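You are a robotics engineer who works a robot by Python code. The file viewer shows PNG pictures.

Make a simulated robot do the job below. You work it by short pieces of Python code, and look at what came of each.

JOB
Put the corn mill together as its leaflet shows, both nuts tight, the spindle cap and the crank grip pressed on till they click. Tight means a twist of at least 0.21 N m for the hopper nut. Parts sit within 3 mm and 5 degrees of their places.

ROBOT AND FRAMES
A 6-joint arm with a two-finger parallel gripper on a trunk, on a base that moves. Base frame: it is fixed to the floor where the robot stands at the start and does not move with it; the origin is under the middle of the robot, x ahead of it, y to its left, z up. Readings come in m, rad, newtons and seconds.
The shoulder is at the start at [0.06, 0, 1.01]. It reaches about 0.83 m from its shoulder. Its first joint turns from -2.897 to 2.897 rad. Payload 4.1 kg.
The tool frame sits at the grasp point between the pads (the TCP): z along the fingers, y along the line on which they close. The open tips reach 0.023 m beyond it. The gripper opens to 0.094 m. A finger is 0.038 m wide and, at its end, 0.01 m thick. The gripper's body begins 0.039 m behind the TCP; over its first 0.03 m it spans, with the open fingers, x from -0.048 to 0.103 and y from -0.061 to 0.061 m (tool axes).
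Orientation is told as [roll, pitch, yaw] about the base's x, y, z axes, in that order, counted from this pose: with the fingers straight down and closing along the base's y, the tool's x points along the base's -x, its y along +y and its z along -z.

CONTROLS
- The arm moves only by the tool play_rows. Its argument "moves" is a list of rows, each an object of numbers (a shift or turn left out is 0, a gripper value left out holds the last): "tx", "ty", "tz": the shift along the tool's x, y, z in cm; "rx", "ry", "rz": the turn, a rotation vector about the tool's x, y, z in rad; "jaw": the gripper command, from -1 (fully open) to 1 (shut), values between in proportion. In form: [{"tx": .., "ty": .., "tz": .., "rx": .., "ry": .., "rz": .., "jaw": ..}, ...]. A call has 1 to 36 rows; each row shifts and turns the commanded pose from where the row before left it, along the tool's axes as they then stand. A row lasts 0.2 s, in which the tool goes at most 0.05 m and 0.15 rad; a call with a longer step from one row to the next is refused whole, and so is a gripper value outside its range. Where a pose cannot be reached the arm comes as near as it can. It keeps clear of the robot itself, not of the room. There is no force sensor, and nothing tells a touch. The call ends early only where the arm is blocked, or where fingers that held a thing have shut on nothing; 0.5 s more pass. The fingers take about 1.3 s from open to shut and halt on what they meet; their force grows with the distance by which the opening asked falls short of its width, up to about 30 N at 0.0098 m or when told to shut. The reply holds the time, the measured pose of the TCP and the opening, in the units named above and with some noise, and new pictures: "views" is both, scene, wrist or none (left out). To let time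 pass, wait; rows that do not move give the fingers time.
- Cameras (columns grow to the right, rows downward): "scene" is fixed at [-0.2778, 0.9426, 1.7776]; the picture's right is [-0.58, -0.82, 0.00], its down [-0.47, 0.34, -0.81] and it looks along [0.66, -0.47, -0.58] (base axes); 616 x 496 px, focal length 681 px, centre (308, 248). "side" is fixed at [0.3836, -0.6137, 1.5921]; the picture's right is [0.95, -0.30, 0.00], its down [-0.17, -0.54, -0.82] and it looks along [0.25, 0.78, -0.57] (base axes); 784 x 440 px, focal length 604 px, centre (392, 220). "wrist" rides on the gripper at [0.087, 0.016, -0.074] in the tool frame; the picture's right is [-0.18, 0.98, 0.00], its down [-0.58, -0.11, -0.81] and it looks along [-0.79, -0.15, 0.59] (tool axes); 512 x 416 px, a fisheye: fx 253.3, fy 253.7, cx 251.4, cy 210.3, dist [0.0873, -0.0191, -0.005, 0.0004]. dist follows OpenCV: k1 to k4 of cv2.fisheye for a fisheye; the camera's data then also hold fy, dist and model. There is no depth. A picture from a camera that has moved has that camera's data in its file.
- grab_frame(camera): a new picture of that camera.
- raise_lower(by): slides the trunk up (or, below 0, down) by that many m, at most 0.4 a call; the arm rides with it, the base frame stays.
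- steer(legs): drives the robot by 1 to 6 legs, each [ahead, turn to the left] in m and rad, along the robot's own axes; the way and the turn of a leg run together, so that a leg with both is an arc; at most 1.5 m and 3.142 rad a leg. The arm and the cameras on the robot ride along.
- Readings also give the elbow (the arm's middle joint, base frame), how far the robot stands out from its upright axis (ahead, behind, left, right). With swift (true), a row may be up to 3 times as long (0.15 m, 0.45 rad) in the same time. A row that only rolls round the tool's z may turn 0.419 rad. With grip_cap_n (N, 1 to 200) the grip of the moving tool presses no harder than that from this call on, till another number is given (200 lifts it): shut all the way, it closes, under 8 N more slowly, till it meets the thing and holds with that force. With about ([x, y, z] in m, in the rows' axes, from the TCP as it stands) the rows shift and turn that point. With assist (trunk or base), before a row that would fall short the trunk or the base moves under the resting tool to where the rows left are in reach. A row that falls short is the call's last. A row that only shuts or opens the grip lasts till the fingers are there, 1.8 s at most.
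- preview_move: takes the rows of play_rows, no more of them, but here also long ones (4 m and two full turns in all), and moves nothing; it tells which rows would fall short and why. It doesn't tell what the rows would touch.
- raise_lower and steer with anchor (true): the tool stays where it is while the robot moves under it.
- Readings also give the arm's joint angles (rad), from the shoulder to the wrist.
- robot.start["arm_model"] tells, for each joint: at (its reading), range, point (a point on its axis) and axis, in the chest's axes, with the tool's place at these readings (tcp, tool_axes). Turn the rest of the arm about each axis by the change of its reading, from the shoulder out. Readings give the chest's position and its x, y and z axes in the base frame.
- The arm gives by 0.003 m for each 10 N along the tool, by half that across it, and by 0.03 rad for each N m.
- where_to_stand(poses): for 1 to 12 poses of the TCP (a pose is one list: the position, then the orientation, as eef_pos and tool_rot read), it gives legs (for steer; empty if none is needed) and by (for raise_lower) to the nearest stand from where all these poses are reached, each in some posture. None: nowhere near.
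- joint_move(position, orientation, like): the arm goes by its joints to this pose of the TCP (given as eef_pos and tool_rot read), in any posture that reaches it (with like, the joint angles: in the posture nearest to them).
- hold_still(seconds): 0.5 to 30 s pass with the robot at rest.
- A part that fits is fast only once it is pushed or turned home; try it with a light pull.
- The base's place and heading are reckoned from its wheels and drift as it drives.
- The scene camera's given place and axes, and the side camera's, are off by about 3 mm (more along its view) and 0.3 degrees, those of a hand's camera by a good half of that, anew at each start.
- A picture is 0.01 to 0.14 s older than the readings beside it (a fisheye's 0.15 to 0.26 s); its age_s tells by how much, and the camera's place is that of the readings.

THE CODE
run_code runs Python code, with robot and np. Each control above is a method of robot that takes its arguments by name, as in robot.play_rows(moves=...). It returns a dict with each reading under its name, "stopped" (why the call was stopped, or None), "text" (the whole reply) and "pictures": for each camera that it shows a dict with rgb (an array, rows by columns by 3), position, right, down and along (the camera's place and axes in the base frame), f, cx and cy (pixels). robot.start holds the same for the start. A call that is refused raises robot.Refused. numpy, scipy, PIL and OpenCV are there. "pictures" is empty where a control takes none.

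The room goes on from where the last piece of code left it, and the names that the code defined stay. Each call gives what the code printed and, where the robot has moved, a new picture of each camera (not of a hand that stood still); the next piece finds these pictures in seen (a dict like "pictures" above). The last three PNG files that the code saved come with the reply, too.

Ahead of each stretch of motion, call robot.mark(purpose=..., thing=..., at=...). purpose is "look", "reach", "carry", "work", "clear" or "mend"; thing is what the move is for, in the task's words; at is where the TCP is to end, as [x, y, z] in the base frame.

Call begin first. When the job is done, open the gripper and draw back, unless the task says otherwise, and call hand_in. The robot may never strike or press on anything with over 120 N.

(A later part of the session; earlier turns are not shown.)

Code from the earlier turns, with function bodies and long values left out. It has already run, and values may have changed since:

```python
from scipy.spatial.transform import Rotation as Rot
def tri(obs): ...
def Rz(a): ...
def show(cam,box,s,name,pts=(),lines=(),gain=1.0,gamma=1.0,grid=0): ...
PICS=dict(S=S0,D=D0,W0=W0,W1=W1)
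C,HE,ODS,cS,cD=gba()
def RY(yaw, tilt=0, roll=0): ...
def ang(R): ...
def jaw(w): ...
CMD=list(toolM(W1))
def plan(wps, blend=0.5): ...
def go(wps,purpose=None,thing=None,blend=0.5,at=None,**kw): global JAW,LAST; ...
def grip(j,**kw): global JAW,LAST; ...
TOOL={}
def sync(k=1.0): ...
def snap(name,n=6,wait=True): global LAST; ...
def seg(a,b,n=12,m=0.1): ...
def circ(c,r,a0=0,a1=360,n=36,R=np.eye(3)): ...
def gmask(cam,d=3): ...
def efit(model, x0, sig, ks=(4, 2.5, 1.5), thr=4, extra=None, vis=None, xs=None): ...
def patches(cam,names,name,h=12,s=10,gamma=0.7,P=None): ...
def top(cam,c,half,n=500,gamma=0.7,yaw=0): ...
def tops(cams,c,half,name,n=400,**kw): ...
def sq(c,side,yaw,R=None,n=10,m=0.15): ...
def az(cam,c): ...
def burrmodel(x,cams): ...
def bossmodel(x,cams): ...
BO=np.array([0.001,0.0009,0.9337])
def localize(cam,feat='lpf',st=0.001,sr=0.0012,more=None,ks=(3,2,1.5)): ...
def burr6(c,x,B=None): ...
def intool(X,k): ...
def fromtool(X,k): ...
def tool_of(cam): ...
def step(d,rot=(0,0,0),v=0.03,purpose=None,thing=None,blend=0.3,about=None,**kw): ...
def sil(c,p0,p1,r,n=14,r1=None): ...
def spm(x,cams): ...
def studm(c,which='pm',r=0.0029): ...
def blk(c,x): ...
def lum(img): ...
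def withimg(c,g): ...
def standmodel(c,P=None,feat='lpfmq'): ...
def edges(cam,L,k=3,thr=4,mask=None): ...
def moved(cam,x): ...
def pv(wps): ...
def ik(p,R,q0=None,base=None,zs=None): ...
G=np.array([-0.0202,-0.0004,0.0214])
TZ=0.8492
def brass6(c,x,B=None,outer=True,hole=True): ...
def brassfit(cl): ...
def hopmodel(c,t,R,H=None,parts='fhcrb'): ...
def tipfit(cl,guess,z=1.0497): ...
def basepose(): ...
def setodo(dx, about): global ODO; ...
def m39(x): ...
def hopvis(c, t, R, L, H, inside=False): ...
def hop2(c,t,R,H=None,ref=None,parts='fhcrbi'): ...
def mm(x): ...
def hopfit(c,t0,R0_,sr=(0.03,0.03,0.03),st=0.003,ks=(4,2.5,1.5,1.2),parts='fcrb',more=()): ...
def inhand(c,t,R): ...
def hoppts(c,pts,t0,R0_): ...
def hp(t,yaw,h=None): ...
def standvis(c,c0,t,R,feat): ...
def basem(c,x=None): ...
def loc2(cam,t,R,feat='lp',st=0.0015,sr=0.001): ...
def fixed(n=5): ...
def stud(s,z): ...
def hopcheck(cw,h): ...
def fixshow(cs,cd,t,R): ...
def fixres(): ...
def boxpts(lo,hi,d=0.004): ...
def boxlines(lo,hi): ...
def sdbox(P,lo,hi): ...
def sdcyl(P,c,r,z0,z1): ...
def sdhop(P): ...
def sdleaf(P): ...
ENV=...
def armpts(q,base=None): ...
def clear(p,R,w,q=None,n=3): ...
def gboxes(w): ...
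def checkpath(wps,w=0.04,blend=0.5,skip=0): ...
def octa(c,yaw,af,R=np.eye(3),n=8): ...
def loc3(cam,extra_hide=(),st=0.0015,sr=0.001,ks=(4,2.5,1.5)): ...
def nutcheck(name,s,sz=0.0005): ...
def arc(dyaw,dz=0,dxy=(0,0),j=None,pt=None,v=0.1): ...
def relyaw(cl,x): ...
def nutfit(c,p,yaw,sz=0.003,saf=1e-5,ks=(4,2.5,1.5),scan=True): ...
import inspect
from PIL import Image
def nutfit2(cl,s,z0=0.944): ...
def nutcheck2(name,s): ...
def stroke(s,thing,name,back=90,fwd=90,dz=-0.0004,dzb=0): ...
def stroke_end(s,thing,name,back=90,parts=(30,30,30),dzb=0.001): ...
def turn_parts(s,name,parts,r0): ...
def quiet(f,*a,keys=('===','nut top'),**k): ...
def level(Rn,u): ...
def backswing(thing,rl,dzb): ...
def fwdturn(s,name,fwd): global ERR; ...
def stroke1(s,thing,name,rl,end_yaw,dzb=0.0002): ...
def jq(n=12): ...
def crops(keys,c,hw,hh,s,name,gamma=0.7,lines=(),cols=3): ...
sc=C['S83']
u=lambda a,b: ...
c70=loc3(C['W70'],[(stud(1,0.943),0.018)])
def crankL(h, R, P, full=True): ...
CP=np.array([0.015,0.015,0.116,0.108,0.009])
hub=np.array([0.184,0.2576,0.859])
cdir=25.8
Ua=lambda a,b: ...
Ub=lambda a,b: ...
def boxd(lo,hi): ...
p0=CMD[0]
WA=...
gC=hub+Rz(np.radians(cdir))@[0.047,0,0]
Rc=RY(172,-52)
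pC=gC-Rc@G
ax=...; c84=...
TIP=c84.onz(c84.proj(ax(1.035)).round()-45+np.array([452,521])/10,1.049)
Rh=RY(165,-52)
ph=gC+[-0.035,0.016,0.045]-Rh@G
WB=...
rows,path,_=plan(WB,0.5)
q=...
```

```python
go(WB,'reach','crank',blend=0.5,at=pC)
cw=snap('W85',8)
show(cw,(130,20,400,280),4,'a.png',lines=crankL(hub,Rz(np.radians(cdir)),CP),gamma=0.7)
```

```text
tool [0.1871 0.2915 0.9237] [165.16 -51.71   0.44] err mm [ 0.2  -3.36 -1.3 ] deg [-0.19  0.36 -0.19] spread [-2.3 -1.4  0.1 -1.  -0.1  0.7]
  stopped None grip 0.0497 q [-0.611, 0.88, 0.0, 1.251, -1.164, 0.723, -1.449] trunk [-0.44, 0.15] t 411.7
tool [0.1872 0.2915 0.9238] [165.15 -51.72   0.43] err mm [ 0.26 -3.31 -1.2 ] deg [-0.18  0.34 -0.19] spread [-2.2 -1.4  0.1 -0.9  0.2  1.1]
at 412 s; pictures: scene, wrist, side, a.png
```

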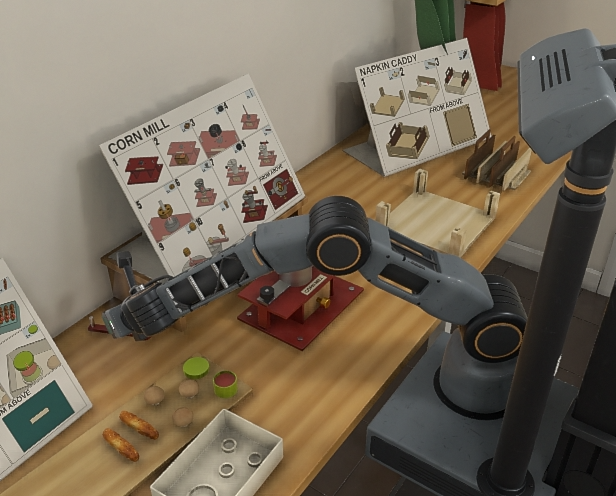

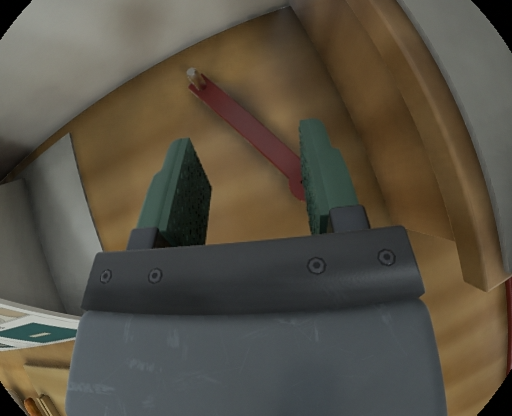

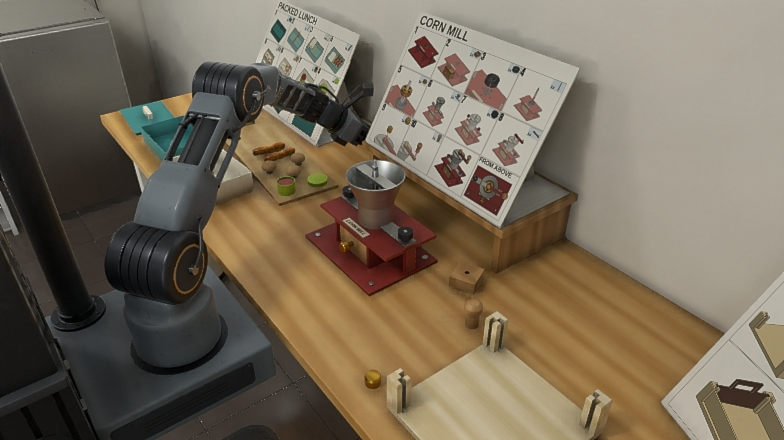

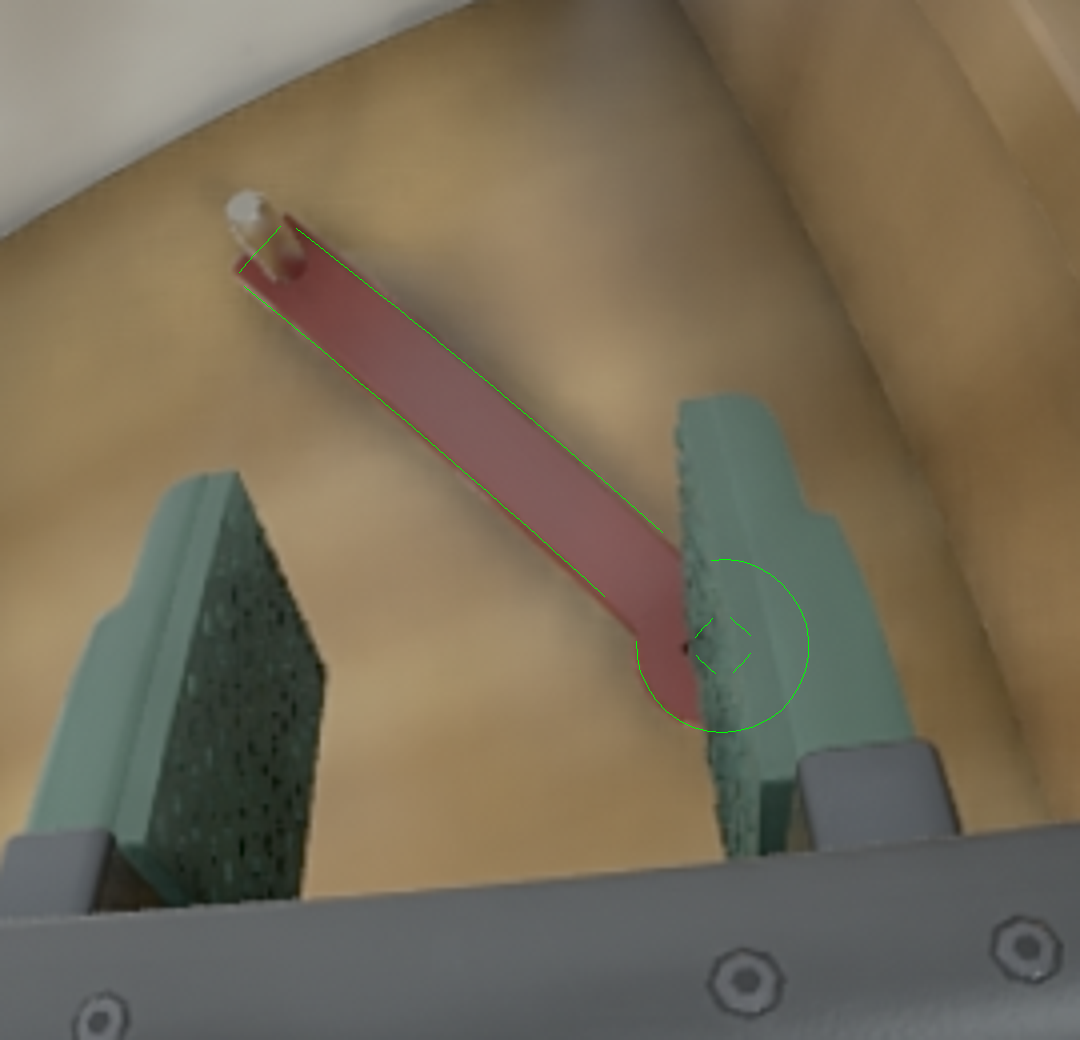

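```python
sync(1.0)
ENV['shelf']=lambda P:np.minimum(sdbox(P,[0.119,-0.222,0.9435],[0.33,0.2205,0.961]),sdbox(P,[0.128,-0.209,0.8],[0.33,0.2085,0.95]))
for z in (0.96,0.944): print('shelf corner seen',cw.proj(np.array([0.12,0.2193,z])))
Rh=RY(169,-52); ph=gC+[-0.021,0.003,0.028]-Rh@G
WP=[(ph,Rh,0.05,jaw(0.066))]
if checkpath(WP,0.066,0.3)>7:
    go(WP,blend=0.3); cw=snap('W86',8)
    show(cw,(130,20,400,280),4,'a.png',lines=crankL(hub,Rz(np.radians(cdir)),CP),gamma=0.7)
    show(cw,(330,0,512,416),3,'b.png',lines=[seg([0.12,0.2193,z],[0.32,0.2193,z],30,0) for z in (0.944,0.96)]+[seg([0.1295,0.2073,TZ],[0.32,0.2073,TZ],30,0)],gamma=0.7)
```

```text
shelf corner seen [490.3295 293.4103]
shelf corner seen [465.6804 281.3798]
4 rows; q [-0.57  0.9   0.    1.27 -1.24  0.62 -1.44] 0.0 [('shelf', (12.1, 3)), ('lunch', (20.0, 2)), ('leaf', (25.2, 3)), ('table', (29.5, 3))]
tool [0.2007 0.2804 0.9073] [169.01 -51.97  -0.11] err mm [-0.2  -1.08 -0.73] deg [0.07 0.01 0.09] spread [-2.6 -0.9 -0.1 -1.3 -0.   0.7]
  stopped None grip 0.0661 q [-0.569, 0.897, 0.0, 1.276, -1.243, 0.613, -1.431] trunk [-0.44, 0.15] t 413.5
tool [0.2007 0.2806 0.9073] [169.   -51.98  -0.09] err mm [-0.23 -0.91 -0.65] deg [0.06 0.01 0.08] spread [-2.7 -0.8 -0.1 -1.2 -0.3  0.6]
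at 414 s; pictures: scene, wrist, side, a.png, b.png
```

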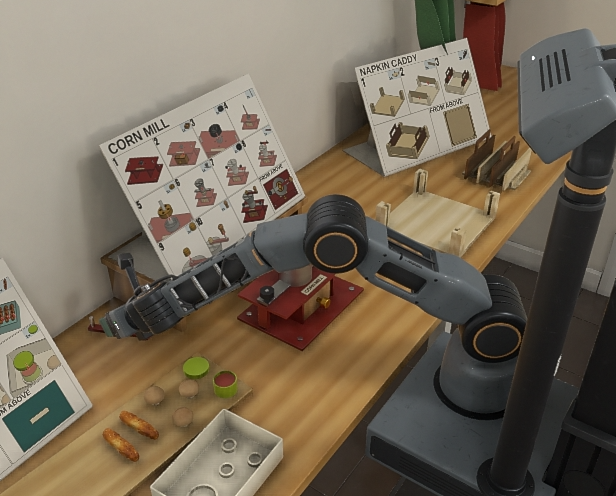

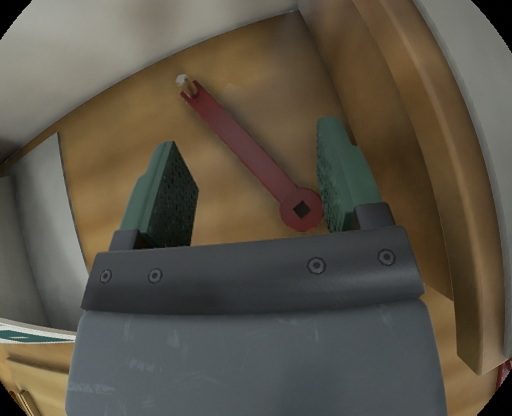

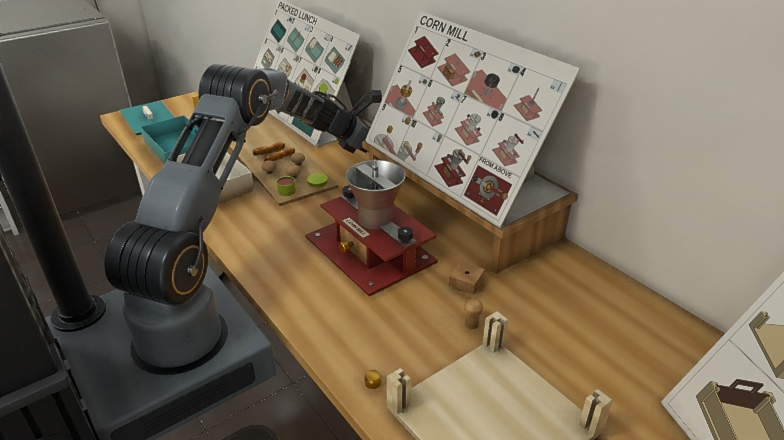

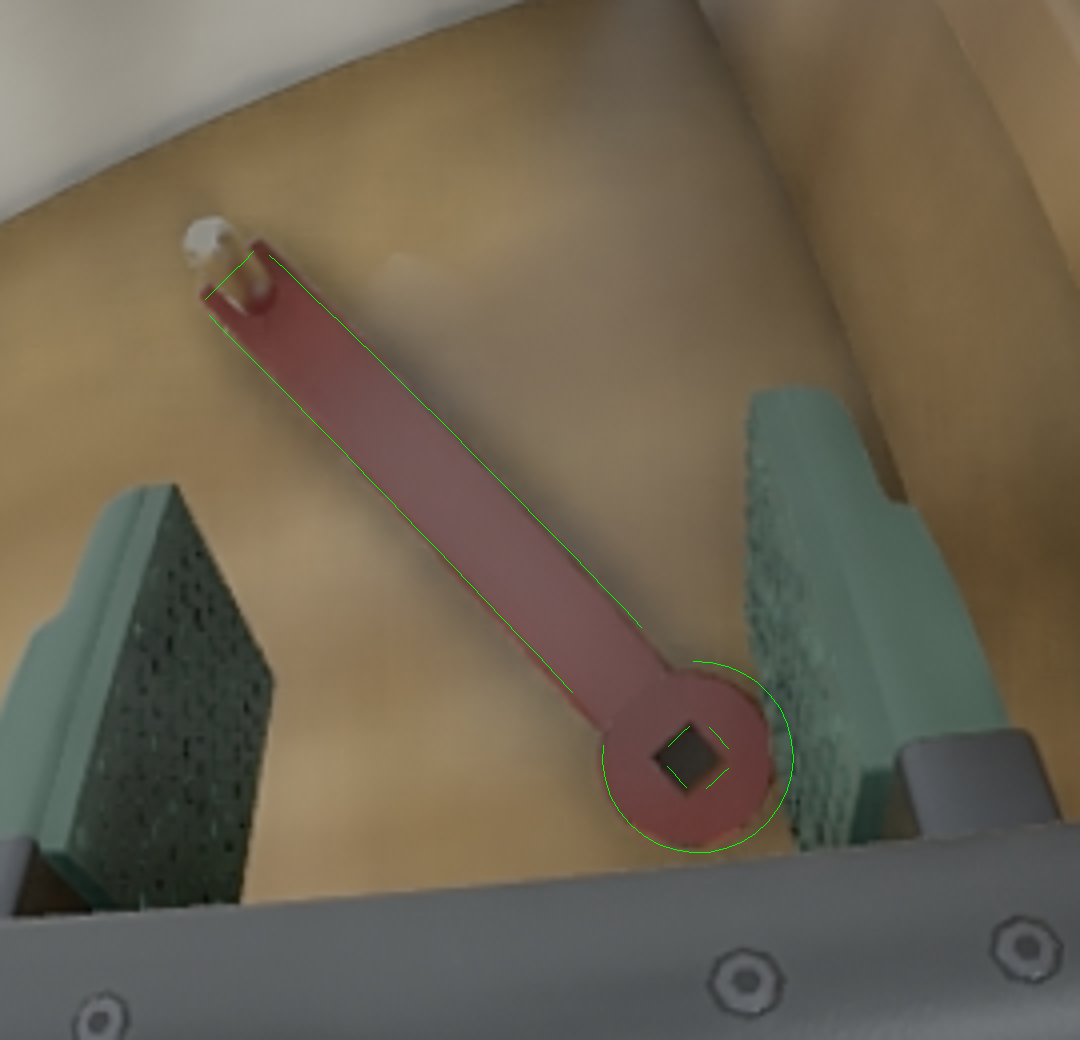

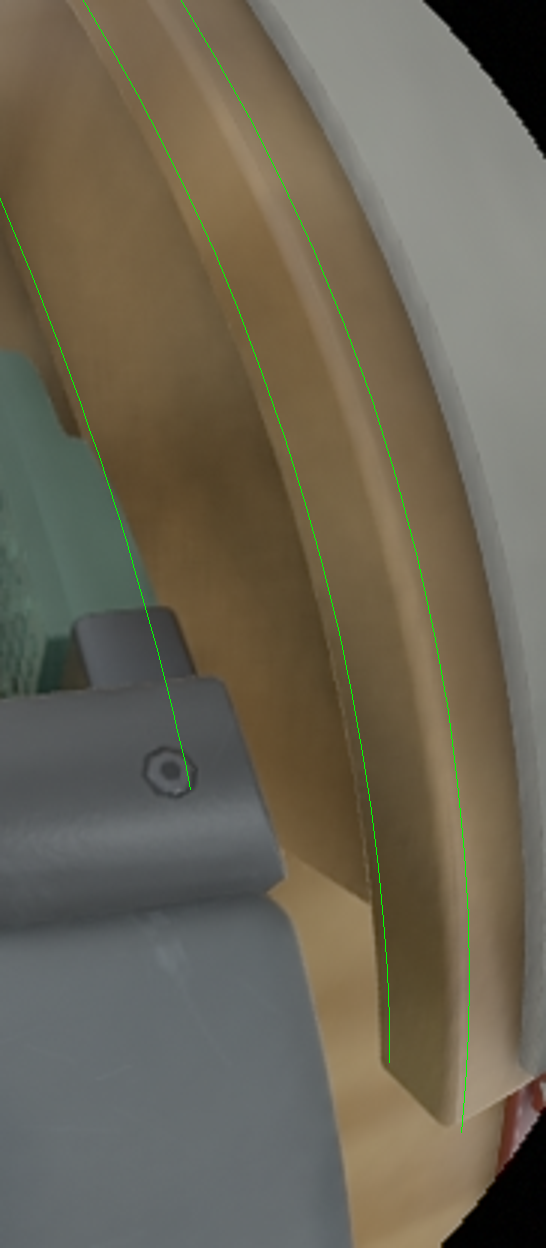

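```python
c86=C['W86']; c85=C['W85']
def cmodel(x):
    h=np.r_[x[:2],0.859]; R=Rz(x[2]); T=lambda *p:h+R@np.array(p); r,w,L,sd_,dzA=x[3:8]
    out=[(c86,circ(h,r,45,200,24,R)),(c86,circ(h,r,275,315,8,R))]+[(c86,L_) for L_ in sq(h,sd_,0,R,6,0.25)]
    out+=[(c86,seg(T(0.018,s*w/2,dzA),T(L,s*w/2,dzA),30,0.03)) for s in (1,-1)]+[(c86,seg(T(L,s*0.0048,dzA),T(L,s*0.0068,dzA),3,0)) for s in (1,-1)]
    return out
x=efit(cmodel,[0.1842,0.259,np.radians(cdir),0.014,0.016,0.116,0.0088,-0.001],[.003,.003,.05,.003,.003,.004,.002,1e-6],ks=(3,2,1.5)); print(x*1000,np.degrees(x[2]),efit.info['n'],efit.info['rms'],efit.info['sd']*1000); xc=x
crops([c86],np.r_[x[:2],0.859],35,35,12,'a.png',0.7,cols=1)
h=np.r_[x[:2],0.859]; Rk=Rz(x[2])
crops([c86,c85,sc],h+Rk@[0.108,0,0.005],22,22,14,'b.png',0.7,cols=3)
crops([sc,c70,C['W17']],h+Rk@[0.008,0,-0.003],18,18,16,'c.png',0.7,cols=3)
```

```text
[184.2664 259.2737 431.382   14.0491  15.477  117.1987   8.4478  -1.    ] 24.716369614775545 113 0.3077229766931331 [0.0627 0.0547 0.9221 0.0685 0.1043 0.1713 0.1061 0.001 ]
at 414 s; pictures: a.png, b.png, c.png
```

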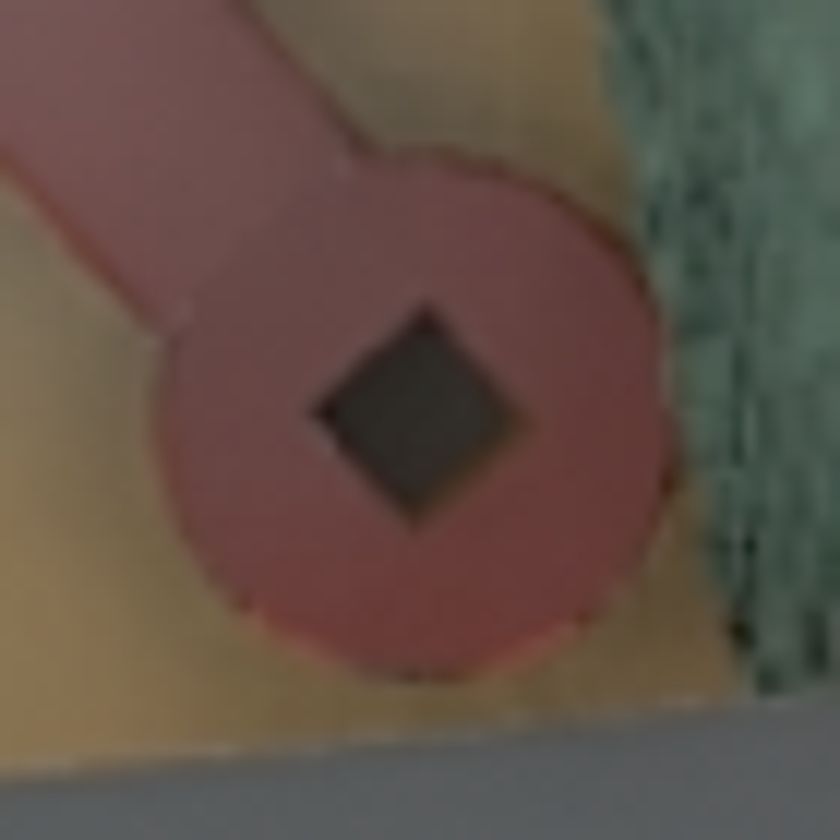

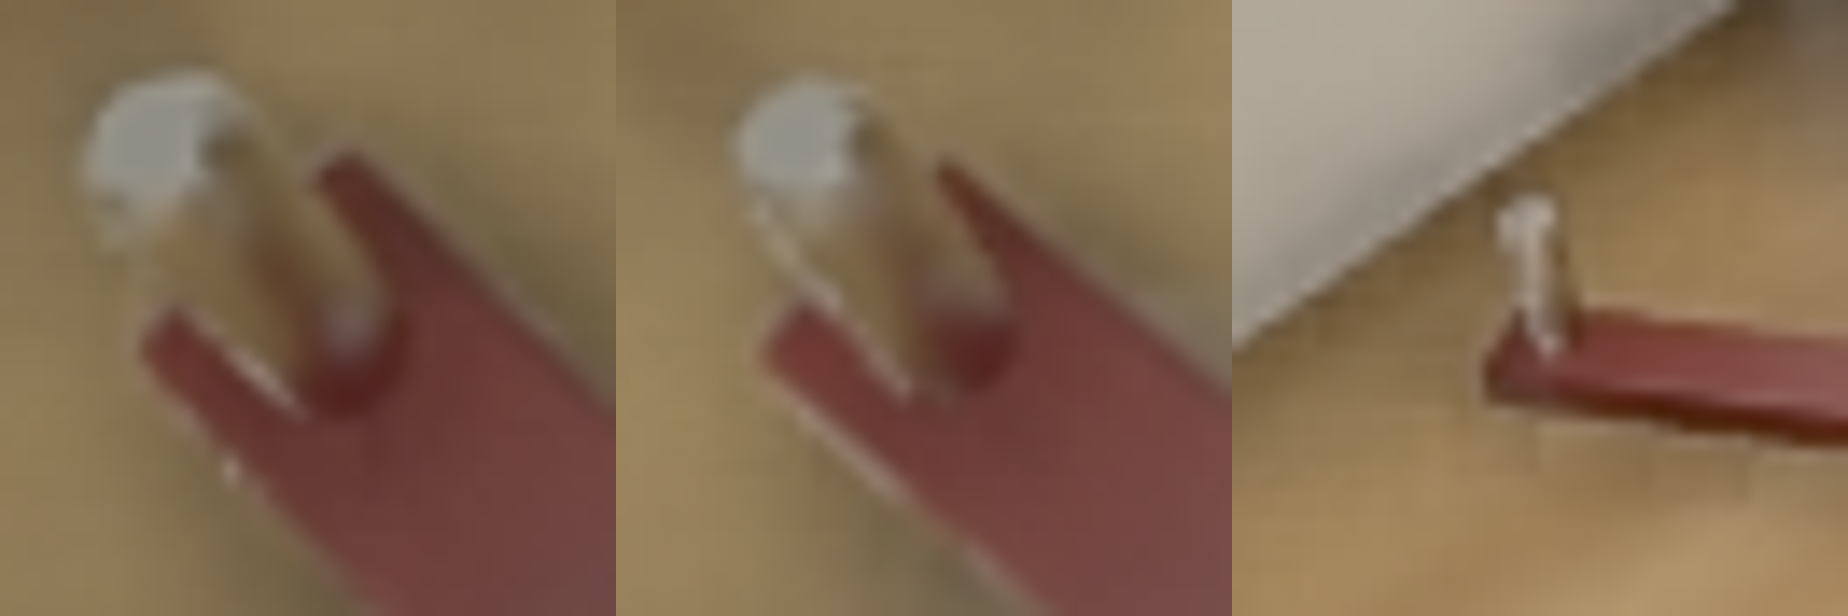

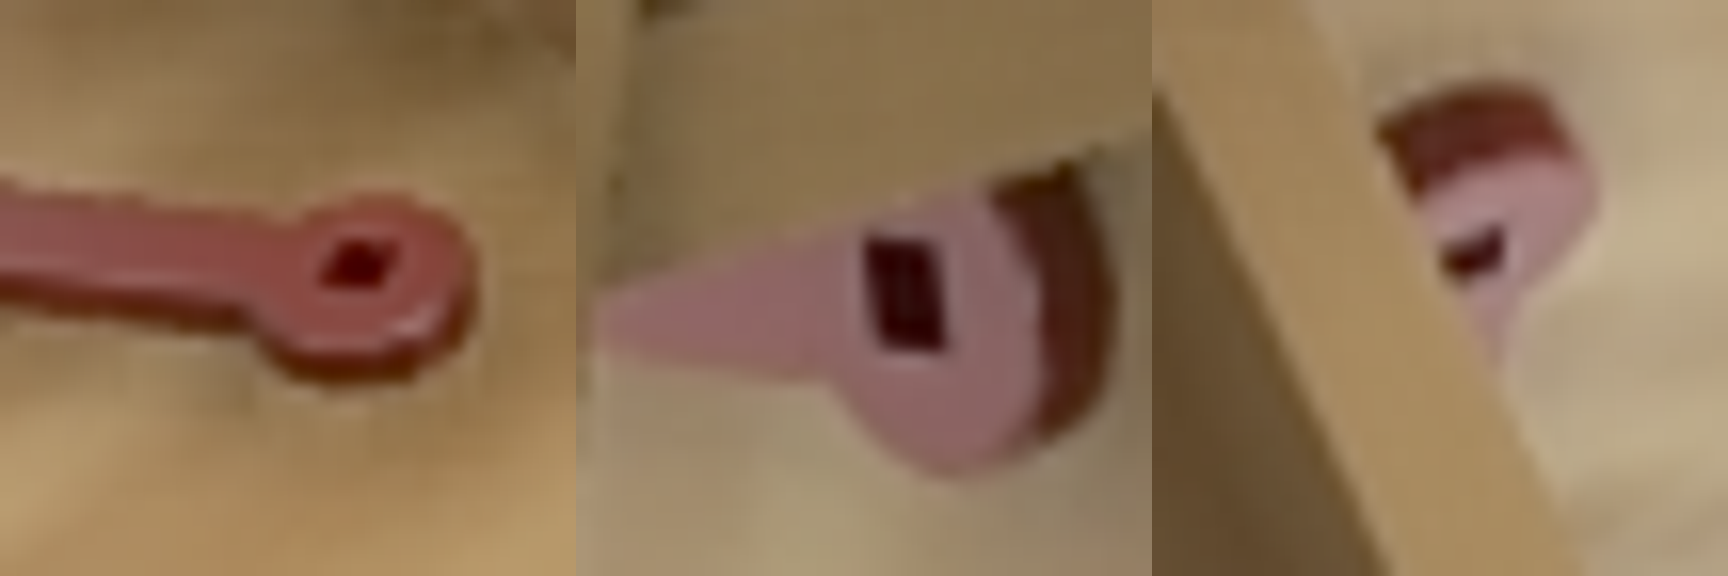

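```python
ZC=0.857
def cmodel(x):
    h=np.r_[x[:2],ZC]; R=Rz(x[2]); T=lambda *p:h+R@np.array(p); r,w,L,sd_,Lp,rp=x[3:9]
    out=[(c86,circ(h,r,100,200,18,R)),(c86,circ(h-[0,0,0.008],r,42,70,6,R))]+[(c86,L_) for L_ in sq(h,sd_,0,R,6,0.25)]
    out+=[(c86,seg(T(0.018,-w/2,0),T(L,-w/2,0),30,0.03)),(c86,seg(T(0.018,w/2,-0.007),T(L,w/2,-0.007),30,0.03))]+[(c86,seg(T(L,s*0.0050,0),T(L,s*0.0068,0),3,0)) for s in (1,-1)]
    out+=[(c86,circ(T(Lp,0,0),rp,110,250,10,R))]
    return out
x=efit(cmodel,[0.1842,0.259,np.radians(24.8),0.014,0.0155,0.118,0.0088,0.11,0.004],[.003,.003,.05,.003,.003,.004,.002,.003,.001],ks=(2,1.5,1.5)); print(x*1000,np.degrees(x[2]),efit.info['n'],efit.info['rms'],efit.info['sd']*1000)
o=lambda cam:cam.proj(h+Rk@[0.108,0,0.005]).round()-22
obs=[(c86,o(c86)+np.array([152,145])/14),(c85,o(c85)+np.array([800-616,142])/14),(sc,o(sc)+np.array([1527-1232,215])/14)]
print('pin top',tri(obs))
xc=x; hub=np.r_[x[:2],ZC]; cdir=np.degrees(x[2]); Rk=Rz(x[2]); print('pin base',hub+Rk@[x[7],0,0])
for z in (0.877,0.879,0.881,0.883): print(z,[(Rk.T@(c.onz(uv,z)-hub)*1000).round(1) for c,uv in obs])
show(c86,(160,60,340,240),6,'a.png',lines=[L for c,L in cmodel(x)],gamma=0.7)
gC=hub+Rk@[0.048,0,0]; gC[2]=TZ+0.001
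for yaw in (170,172,174,176):
    Rc=RY(yaw,-52); pC=gC-Rc@G; q,e=ik(pC,Rc); print(yaw,pC,q,clear(pC,Rc,0.05,q,5))
```

```text
[184.0981 259.3223 430.9348  14.351   15.7872 117.9965   8.5534 109.0599   3.6669] 24.690745560703693 112 0.31721440538018336 [0.0743 0.0713 1.1118 0.1011 0.1096 0.1658 0.1199 0.7253 0.6247]
pin top (array([0.2816, 0.3039, 0.8838]), array([ 0.1227,  0.0344,  0.0186,  0.1346, -0.5148, -0.4031]))
pin base [0.2832 0.3049 0.857 ]
0.877 [array([112.1,  -0.4,  20. ]), array([111.9,  -1.2,  20. ]), array([110.3,  -6.3,  20. ])]
0.879 [array([110.7,  -0.3,  22. ]), array([110.6,  -0.9,  22. ]), array([108.9,  -4.3,  22. ])]
0.881 [array([109.3,  -0.3,  24. ]), array([109.2,  -0.7,  24. ]), array([107.6,  -2.2,  24. ])]
0.883 [array([107.8,  -0.2,  26. ]), array([107.8,  -0.4,  26. ]), array([106.2,  -0.1,  26. ])]
170 [0.2233 0.2797 0.8793] [-0.54  1.01  0.    1.16 -1.24  0.58 -1.46] [('table', 0.8), ('shelf', 11.6), ('lunch', 14.4), ('arm-lunch', 21.9), ('leaf', 37.1)]
172 [0.2233 0.2796 0.8793] [-0.54  1.    0.    1.18 -1.27  0.55 -1.46] [('table', 0.8), ('shelf', 10.2), ('lunch', 14.2), ('arm-lunch', 21.6), ('leaf', 36.5)]
174 [0.2233 0.2794 0.8793] [-0.53  0.99  0.    1.2  -1.29  0.51 -1.46] [('table', 0.8), ('shelf', 8.7), ('lunch', 14.1), ('arm-lunch', 21.5), ('leaf', 34.6)]
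176 [0.2233 0.2793 0.8793] [-0.52  0.98  0.    1.22 -1.31  0.48 -1.46] [('table', 0.8), ('shelf', 7.2), ('lunch', 14.0), ('arm-lunch', 21.3), ('arm-shelf', 29.5)]
at 414 s; pictures: a.png
```

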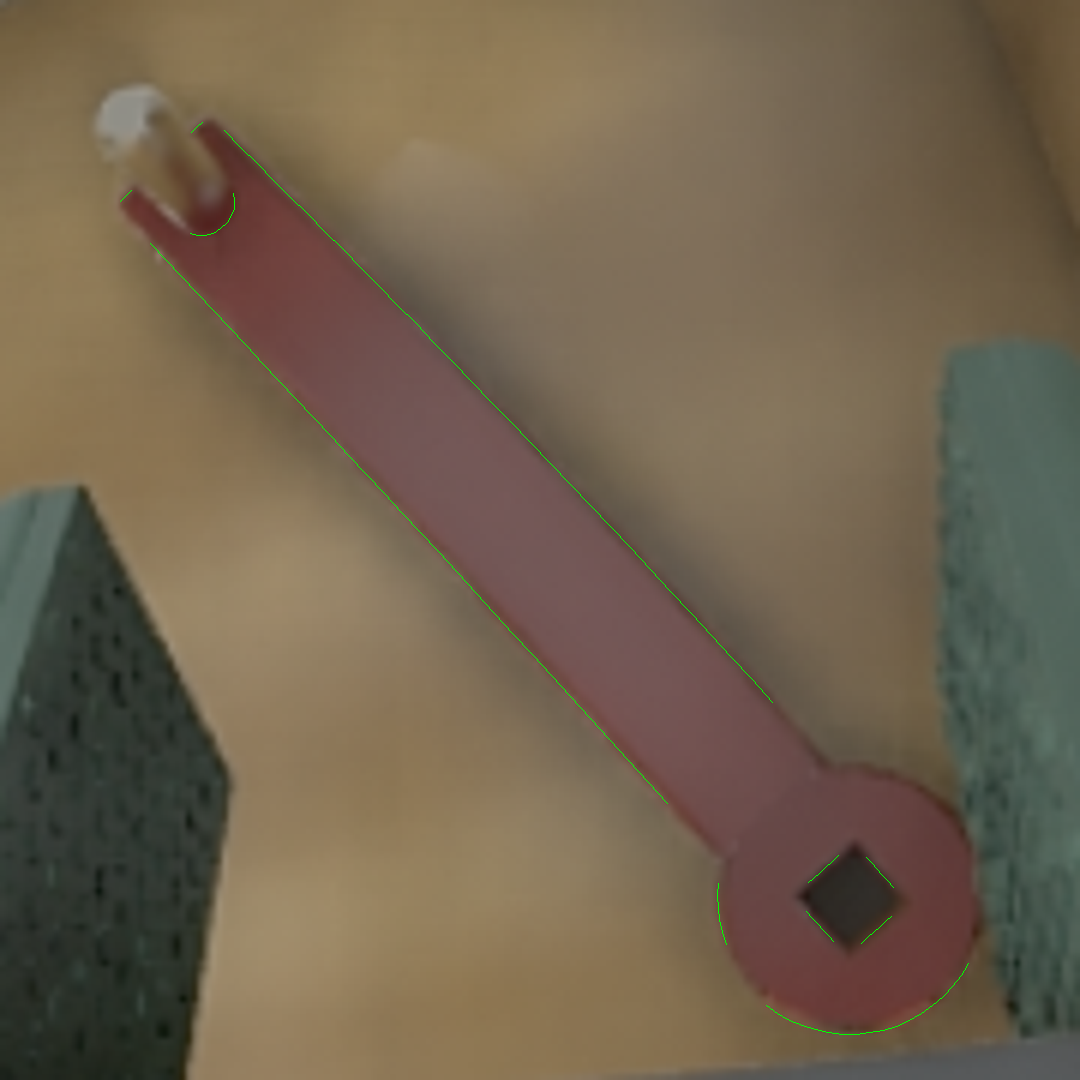

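```python
sync(1.0)
gC=hub+Rk@[0.053,0,0]; gC[2]=TZ+0.0015; Rc=RY(174,-52); pC=gC-Rc@G
WP=[(pC+[-0.003,0,0.012],Rc,0.05,jaw(0.046)),(pC,Rc,0.025)]
if checkpath(WP,0.05,0.3)>0.5:
    go(WP,'reach','crank',blend=0.3); cw=snap('W87',6); t,R=TOOL['W87']; print('G above table',(t+R@G)[2]-TZ)
    CP=np.array([xc[3],xc[4],xc[5],0.1095,xc[6]])
    show(cw,(150,40,350,260),5,'a.png',lines=crankL(hub,Rk,CP),gamma=0.7)
```

```text
7 rows; q [-0.53  1.    0.    1.17 -1.26  0.52 -1.5 ] 0.0 [('table', (1.3, 6)), ('shelf', (9.5, 3)), ('lunch', (15.7, 6)), ('leaf', (24.3, 0)), ('arm-lunch', (24.9, 5))]
tool [0.228  0.2821 0.8807] [174.09 -51.96  -0.02] err mm [0.21 0.58 0.94] deg [0.01 0.04 0.1 ] spread [-2.6 -0.8 -0.7 -1.5  0.9  1.8]
  stopped None grip 0.0458 q [-0.531, 0.998, 0.0, 1.168, -1.251, 0.517, -1.506] trunk [-0.44, 0.15] t 415.6
tool [0.2278 0.2821 0.8806] [174.13 -51.86   0.02] err mm [-0.01  0.6   0.78] deg [0.   0.14 0.11] spread [-2.6 -0.8 -0.6 -1.6  0.6  1.4]
G above table 0.0022681124017206455
at 416 s; pictures: scene, wrist, side, a.png
```

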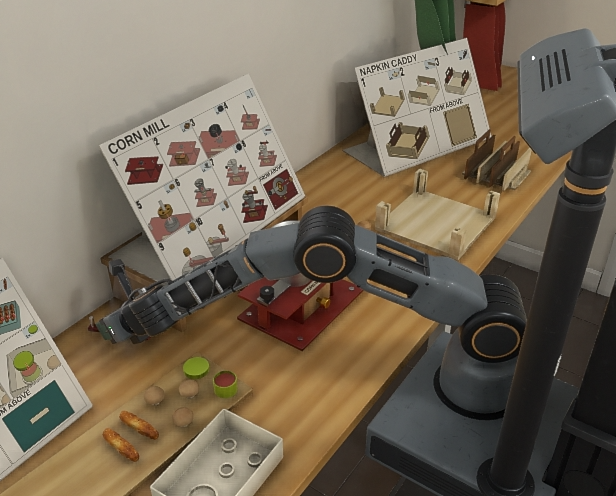

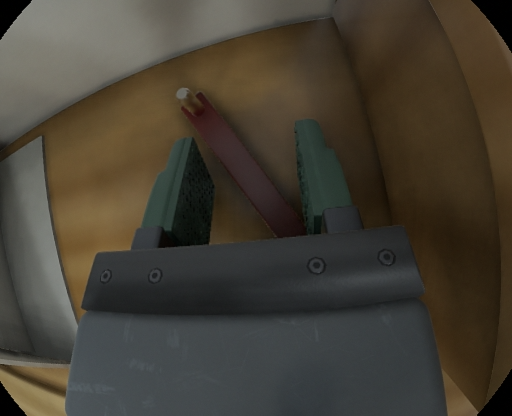

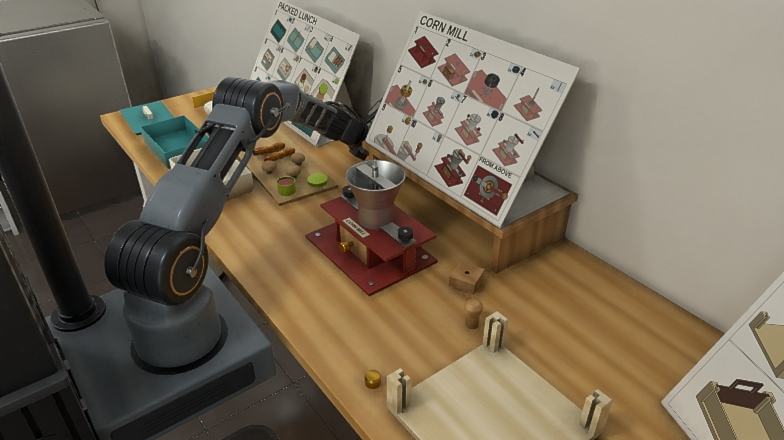

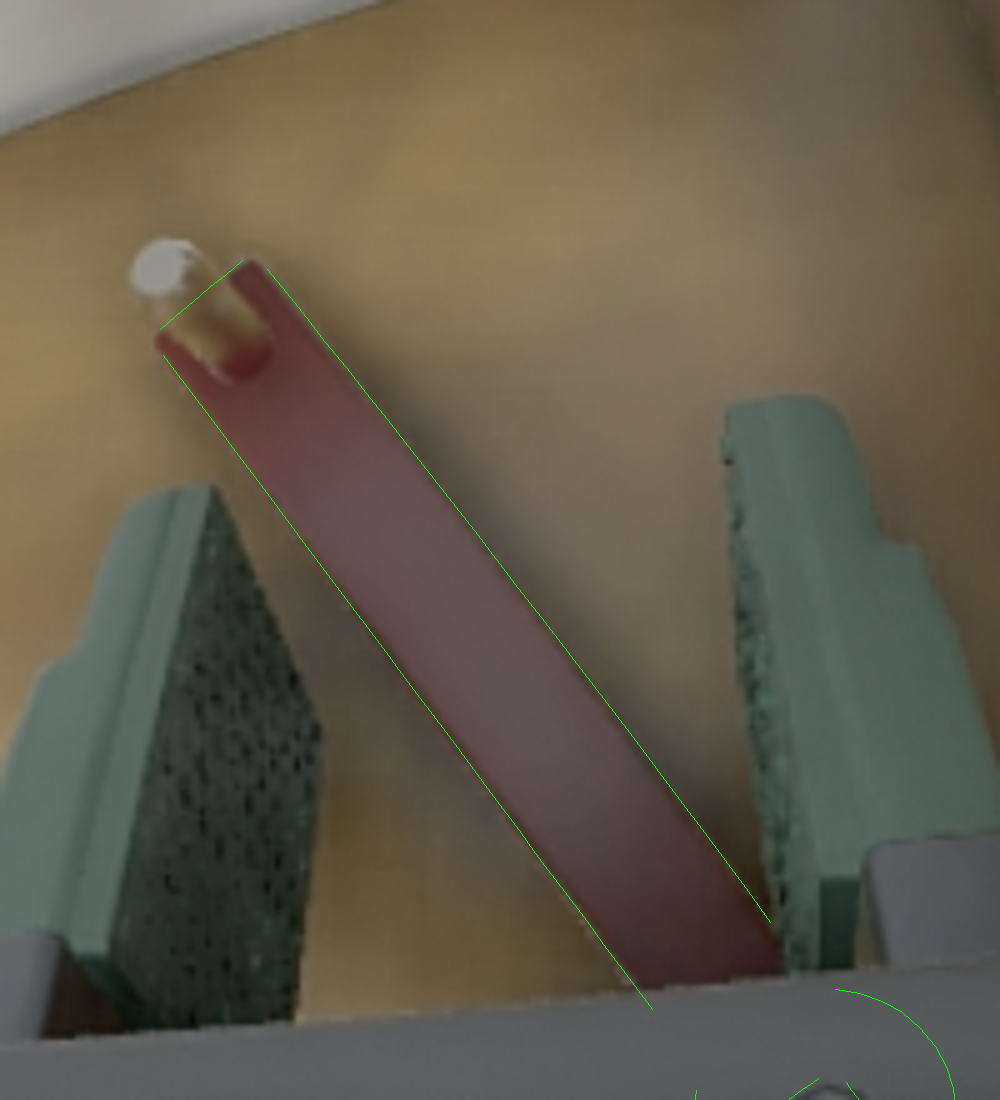

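```python
p=CMD[0]+[0,0,-0.0014]
go([(p,None,0.005,jaw(0.031))],blend=0.1)
r=robot.play_rows(moves=[{'jaw':1.0}],grip_cap_n=7); print(r['grip_width'])
grip(1,grip_cap_n=200)
cw=snap('W88',8); t,R=TOOL['W88']; print('G above table',(t+R@G)[2]-TZ)
show(cw,(150,40,350,260),5,'a.png',gamma=0.7)
```

```text
tool [0.2267 0.2825 0.8797] [174.08 -51.93   0.05] err mm [-1.13  0.99  1.27] deg [-0.03  0.07  0.03] spread [-1.1 -1.5 -0.3  0.3  0.3  1.2]
  stopped None grip 0.0308 q [-0.531, 1.0, 0.0, 1.169, -1.255, 0.517, -1.501] trunk [-0.44, 0.15] t 417.4
0.017
tool [0.2267 0.2826 0.8793] [174.29 -52.02   0.07] err mm [-1.13  1.1   0.86] deg [-0.05 -0.01  0.23] spread [-1.1 -1.5 -0.4  0.2  0.3  1.3]
  stopped None grip 0.0151 q [-0.531, 1.0, 0.0, 1.171, -1.262, 0.515, -1.496] trunk [-0.44, 0.15] t 419.6
tool [0.2268 0.2826 0.8793] [174.28 -52.06   0.04] err mm [-0.97  1.04  0.95] deg [-0.03 -0.06  0.25] spread [-0.2 -2.  -0.1  0.4  0.2  1.4]
G above table 0.001050772410791656
at 420 s; pictures: scene, wrist, side, a.png
```

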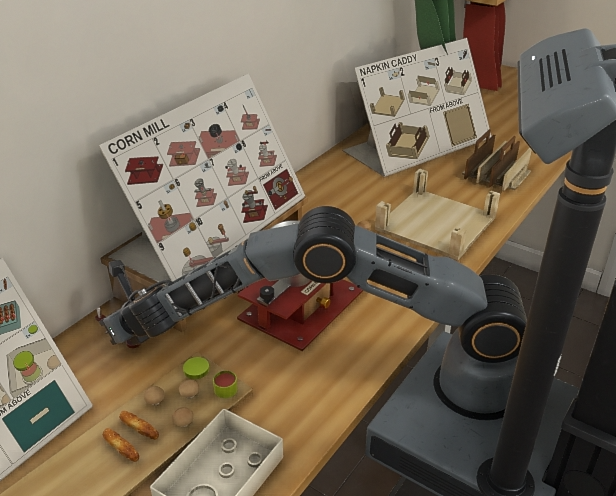

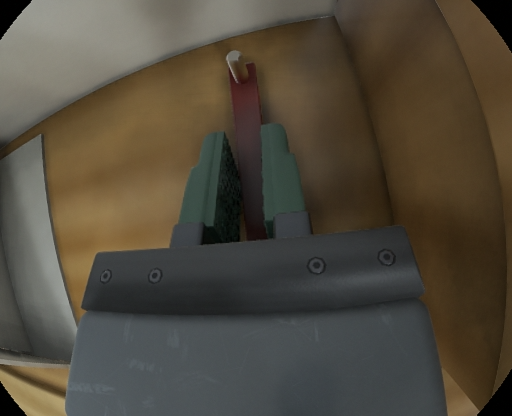

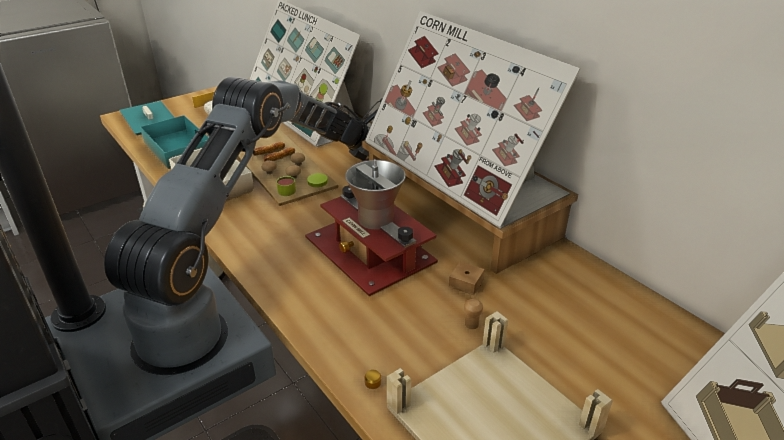

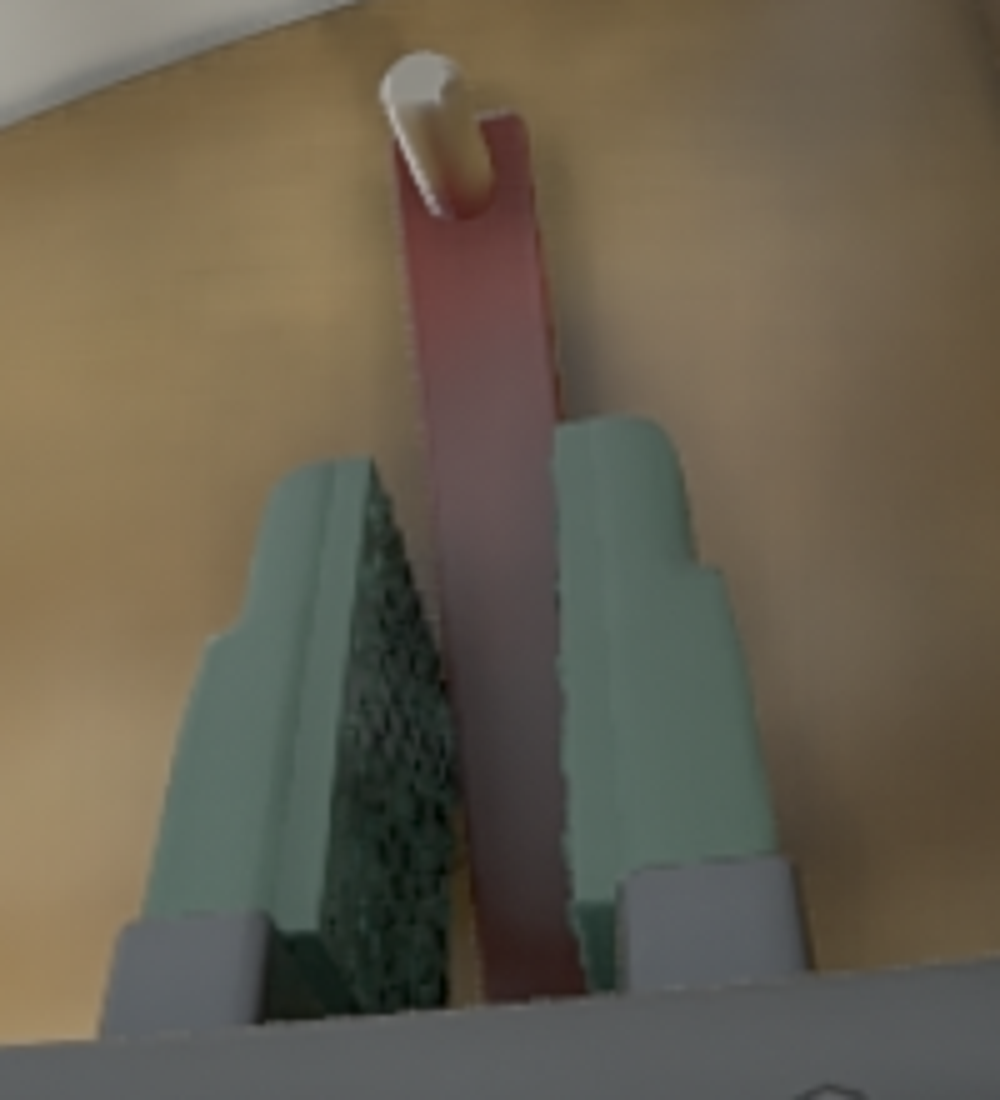

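```python
KP=dict(w=0.0158,L=0.118,Lp=0.1095,rp=0.004,hp=0.0225)
def kl(cam,h,R,K,x0=0.03,right0=0.082):
    T=lambda *p:h+R@np.array(p); w,L,Lp,rp,hp=[K[k] for k in ('w','L','Lp','rp','hp')]
    return [seg(T(0.062,w/2,0),T(0.108,w/2,0),22,0),seg(T(x0,w/2,0),T(0.040,w/2,0),6,0),seg(T(right0,-w/2,-0.006),T(0.112,-w/2,-0.006),14,0),seg(T(L,-0.0035,0),T(L,-0.0065,0),4,0),circ(T(Lp,0,0),rp,150,260,10,R),circ(T(Lp,0,hp),rp,-45,85,12,R)]
def kpose(x,h,R):
    c=h+R@[0.053,0,-0.003]; A=R@Rot.from_rotvec(x[3:6]).as_matrix(); return c+R@x[:3]-A@[0.053,0,-0.003],A
c87=C['W87']; c88=C['W88']
def m87(x):
    h_,R_=kpose(np.r_[x[:2],0,0,0,x[2]],hub,Rk); K=dict(KP,Lp=x[3],hp=x[4],rp=x[5]); L=kl(c87,h_,R_,K); T=lambda *p:h_+R_@np.array(p)
    L[2]=seg(T(0.03,-K['w']/2,-0.003),T(0.112,-K['w']/2,-0.003),24,0); L[3]=seg(T(K['L'],-0.0045,0),T(K['L'],-0.0065,0),4,0); return [(c87,l) for l in L]
x=efit(m87,[0,0,0,0.1095,0.0225,0.004],[.002,.002,.02,.001,.003,.0002],ks=(2.5,1.5,1.5)); print(x*1000,efit.info['n'],efit.info['rms'],efit.info['sd']*1000); KP.update(Lp=x[3],hp=x[4],rp=x[5])
show(c87,(160,70,260,170),9,'a.png',lines=[l for c,l in m87(x)],gamma=0.7)
t,R=TOOL['W88']; R1=Rz(np.radians(-5.7)); h1=np.r_[(t+R@G)[:2],ZC]-R1@[0.053,0,0]
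uv=np.array([150+500/5,40+114/5]); e=c88.onz(uv,ZC); h1=h1+R1[:,0]*((e-h1)@R1[:,0]-0.118)
x=efit(lambda x:[(c88,l) for l in kl(c88,*kpose(x,h1,R1),KP)],np.zeros(6),[.002,.002,1e-5,.1,1e-4,.05],ks=(3,2,1.5)); print(x[:3]*1000,np.degrees(x[3:]),efit.info['n'],efit.info['rms'],efit.info['sd']*1000)
h88,R88=kpose(x,h1,R1); hT=R.T@(h88-t); RT=R.T@R88; print('G in crank',R88.T@(t+R@G-h88))
show(c88,(190,40,310,250),5,'b.png',lines=kl(c88,h88,R88,KP),gamma=0.7)
```

```text
[ -0.4786  -0.0874   2.071  109.3294  22.7375   3.8829] 56 0.35998988348742217 [0.1388 0.0631 1.5956 0.2609 0.6208 0.1793]
[-0.3979 -0.8442 -0.0001] [-1.3152  0.0001  0.5335] 58 0.34114547287579317 [0.0668 0.0803 0.01   6.1428 0.1    2.1787]
G in crank [ 0.0471  0.001  -0.0067]
at 420 s; pictures: a.png, b.png
```

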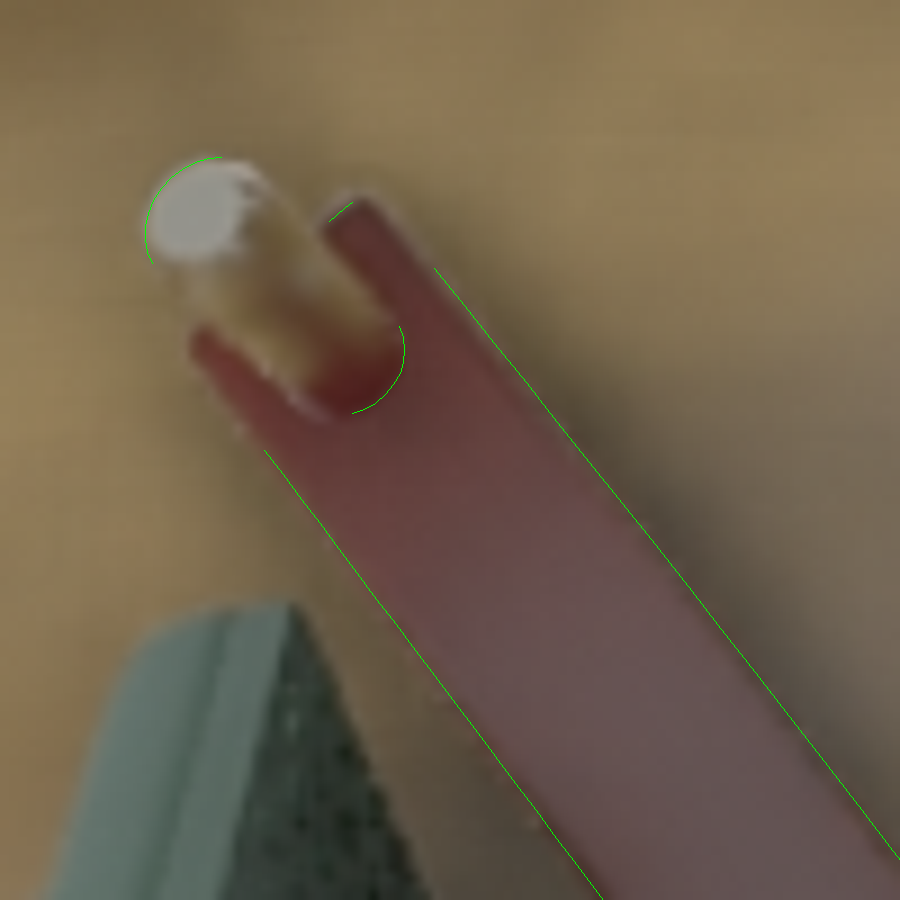

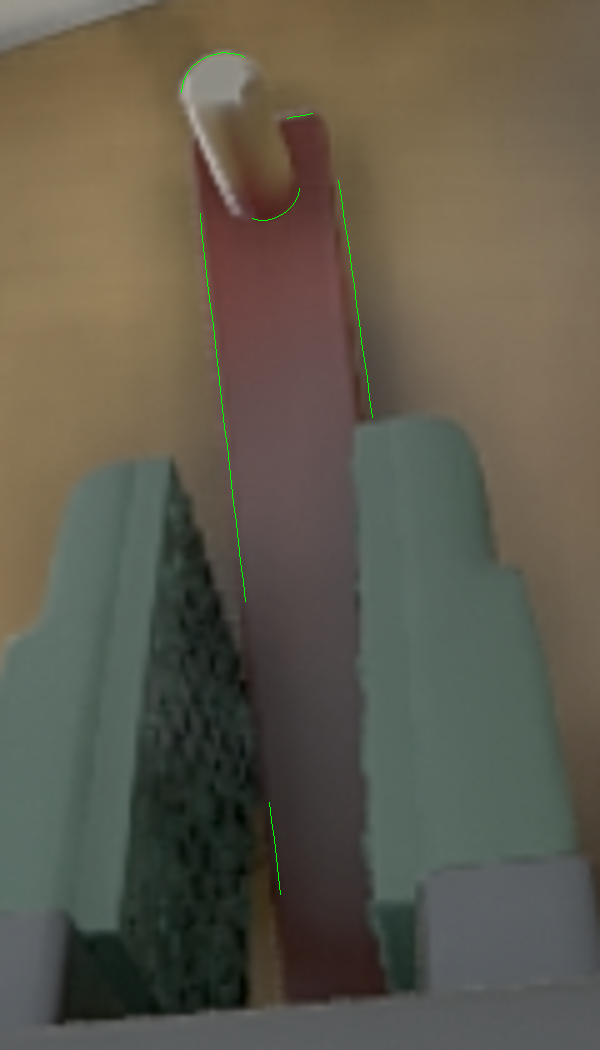

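```python
x=efit(lambda x:[(c88,l) for l in kl(c88,*kpose(x,h1,R1),KP)[3:]],np.zeros(6),[.002,.0001,1e-5,.01,1e-4,.05],ks=(2,1.5,1.5)); print(x[:3]*1000,np.degrees(x[3:]),efit.info['n'],efit.info['rms'])
h88,R88=kpose(x,h1,R1); t,R=TOOL['W88']; hT=R.T@(h88-t); RT=R.T@R88; print('G in crank',R88.T@(t+R@G-h88))
KPTS=np.vstack([boxpts([-0.0145,-0.0145,-0.008],[0.0145,0.0145,0]),boxpts([0,-0.008,-0.008],[0.118,0.008,0]),boxpts([0.105,-0.004,0],[0.114,0.004,0.025])])
def heldclear(wps,pts,blend=0.5,skip=0):
    rows,path,_=plan(wps,blend); worst={}
    for i,(p,R) in enumerate(path):
        if i<skip: continue
        P=p+pts@R.T
        for k,f in ENV.items():
            v=round(float(f(P).min())*1000,1)
            if v<worst.get(k,(999,))[0]: worst[k]=(v,i)
    print('held',sorted(worst.items(),key=lambda kv:kv[1])[:5]); return min(v[0] for v in worst.values())
KT=hT+KPTS@RT.T
sync(1.0); p0=CMD[0]
WP=[(p0+[-0.001,0,0.006],None,0.025),(p0+[-0.012,0.005,0.022],RY(172,-52),0.05)]
checkpath(WP,0.016,0.3,skip=1); heldclear(WP,KT,0.3,skip=1)
Rf=Rz(np.radians(-90))@RT.T; pf=np.r_[0.001,0.0012,1.0295+0.008]-Rf@hT; print(pf,ang(Rf))
go(WP,'carry','crank',blend=0.3,at=pf); cw=snap('W89',8)
Image.fromarray(np.hstack([np.array(Image.fromarray((255*(np.clip(PICS[k]['rgb'],0,255)/255)**0.7).astype(np.uint8)).crop((200,40,300,250)).resize((500,1050),Image.BICUBIC)) for k in ('W88','W89')])).save('a.png')
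```

```text
[-0.401   0.0026  0.0001] [-0.5521  0.     -0.0238] 24 0.1962976079150926
G in crank [ 0.0471  0.     -0.0067]
5 rows; q [-0.56  0.95  0.    1.21 -1.22  0.57 -1.5 ] 0.0 [('table', (6.9, 1)), ('shelf', (11.3, 1)), ('lunch', (20.3, 1)), ('arm-lunch', (27.6, 1)), ('leaf', (31.7, 4))]
held [('table', (6.0, 1)), ('wall', (24.0, 1)), ('shelf', (59.1, 1)), ('lunch', (76.2, 4)), ('leaf', (108.9, 4))]
[ 0.0004 -0.0415  1.0598] [ 89.3  -52.06  -0.86]
tool [0.2148 0.2891 0.9018] [172.01 -51.98   0.1 ] err mm [0.   1.56 0.46] deg [-0.06  0.03 -0.07] spread [-1.5 -1.5 -0.  -0.3  0.6  1.2]
  stopped None grip 0.0151 q [-0.559, 0.948, 0.0, 1.196, -1.211, 0.576, -1.511] trunk [-0.44, 0.15] t 421.4
tool [0.215  0.2892 0.902 ] [172.19 -51.94   0.27] err mm [0.15 1.66 0.67] deg [-0.15  0.08 -0.02] spread [-1.6 -1.4 -0.  -0.2 -0.   0.9]
at 422 s; pictures: scene, wrist, side, a.png
```

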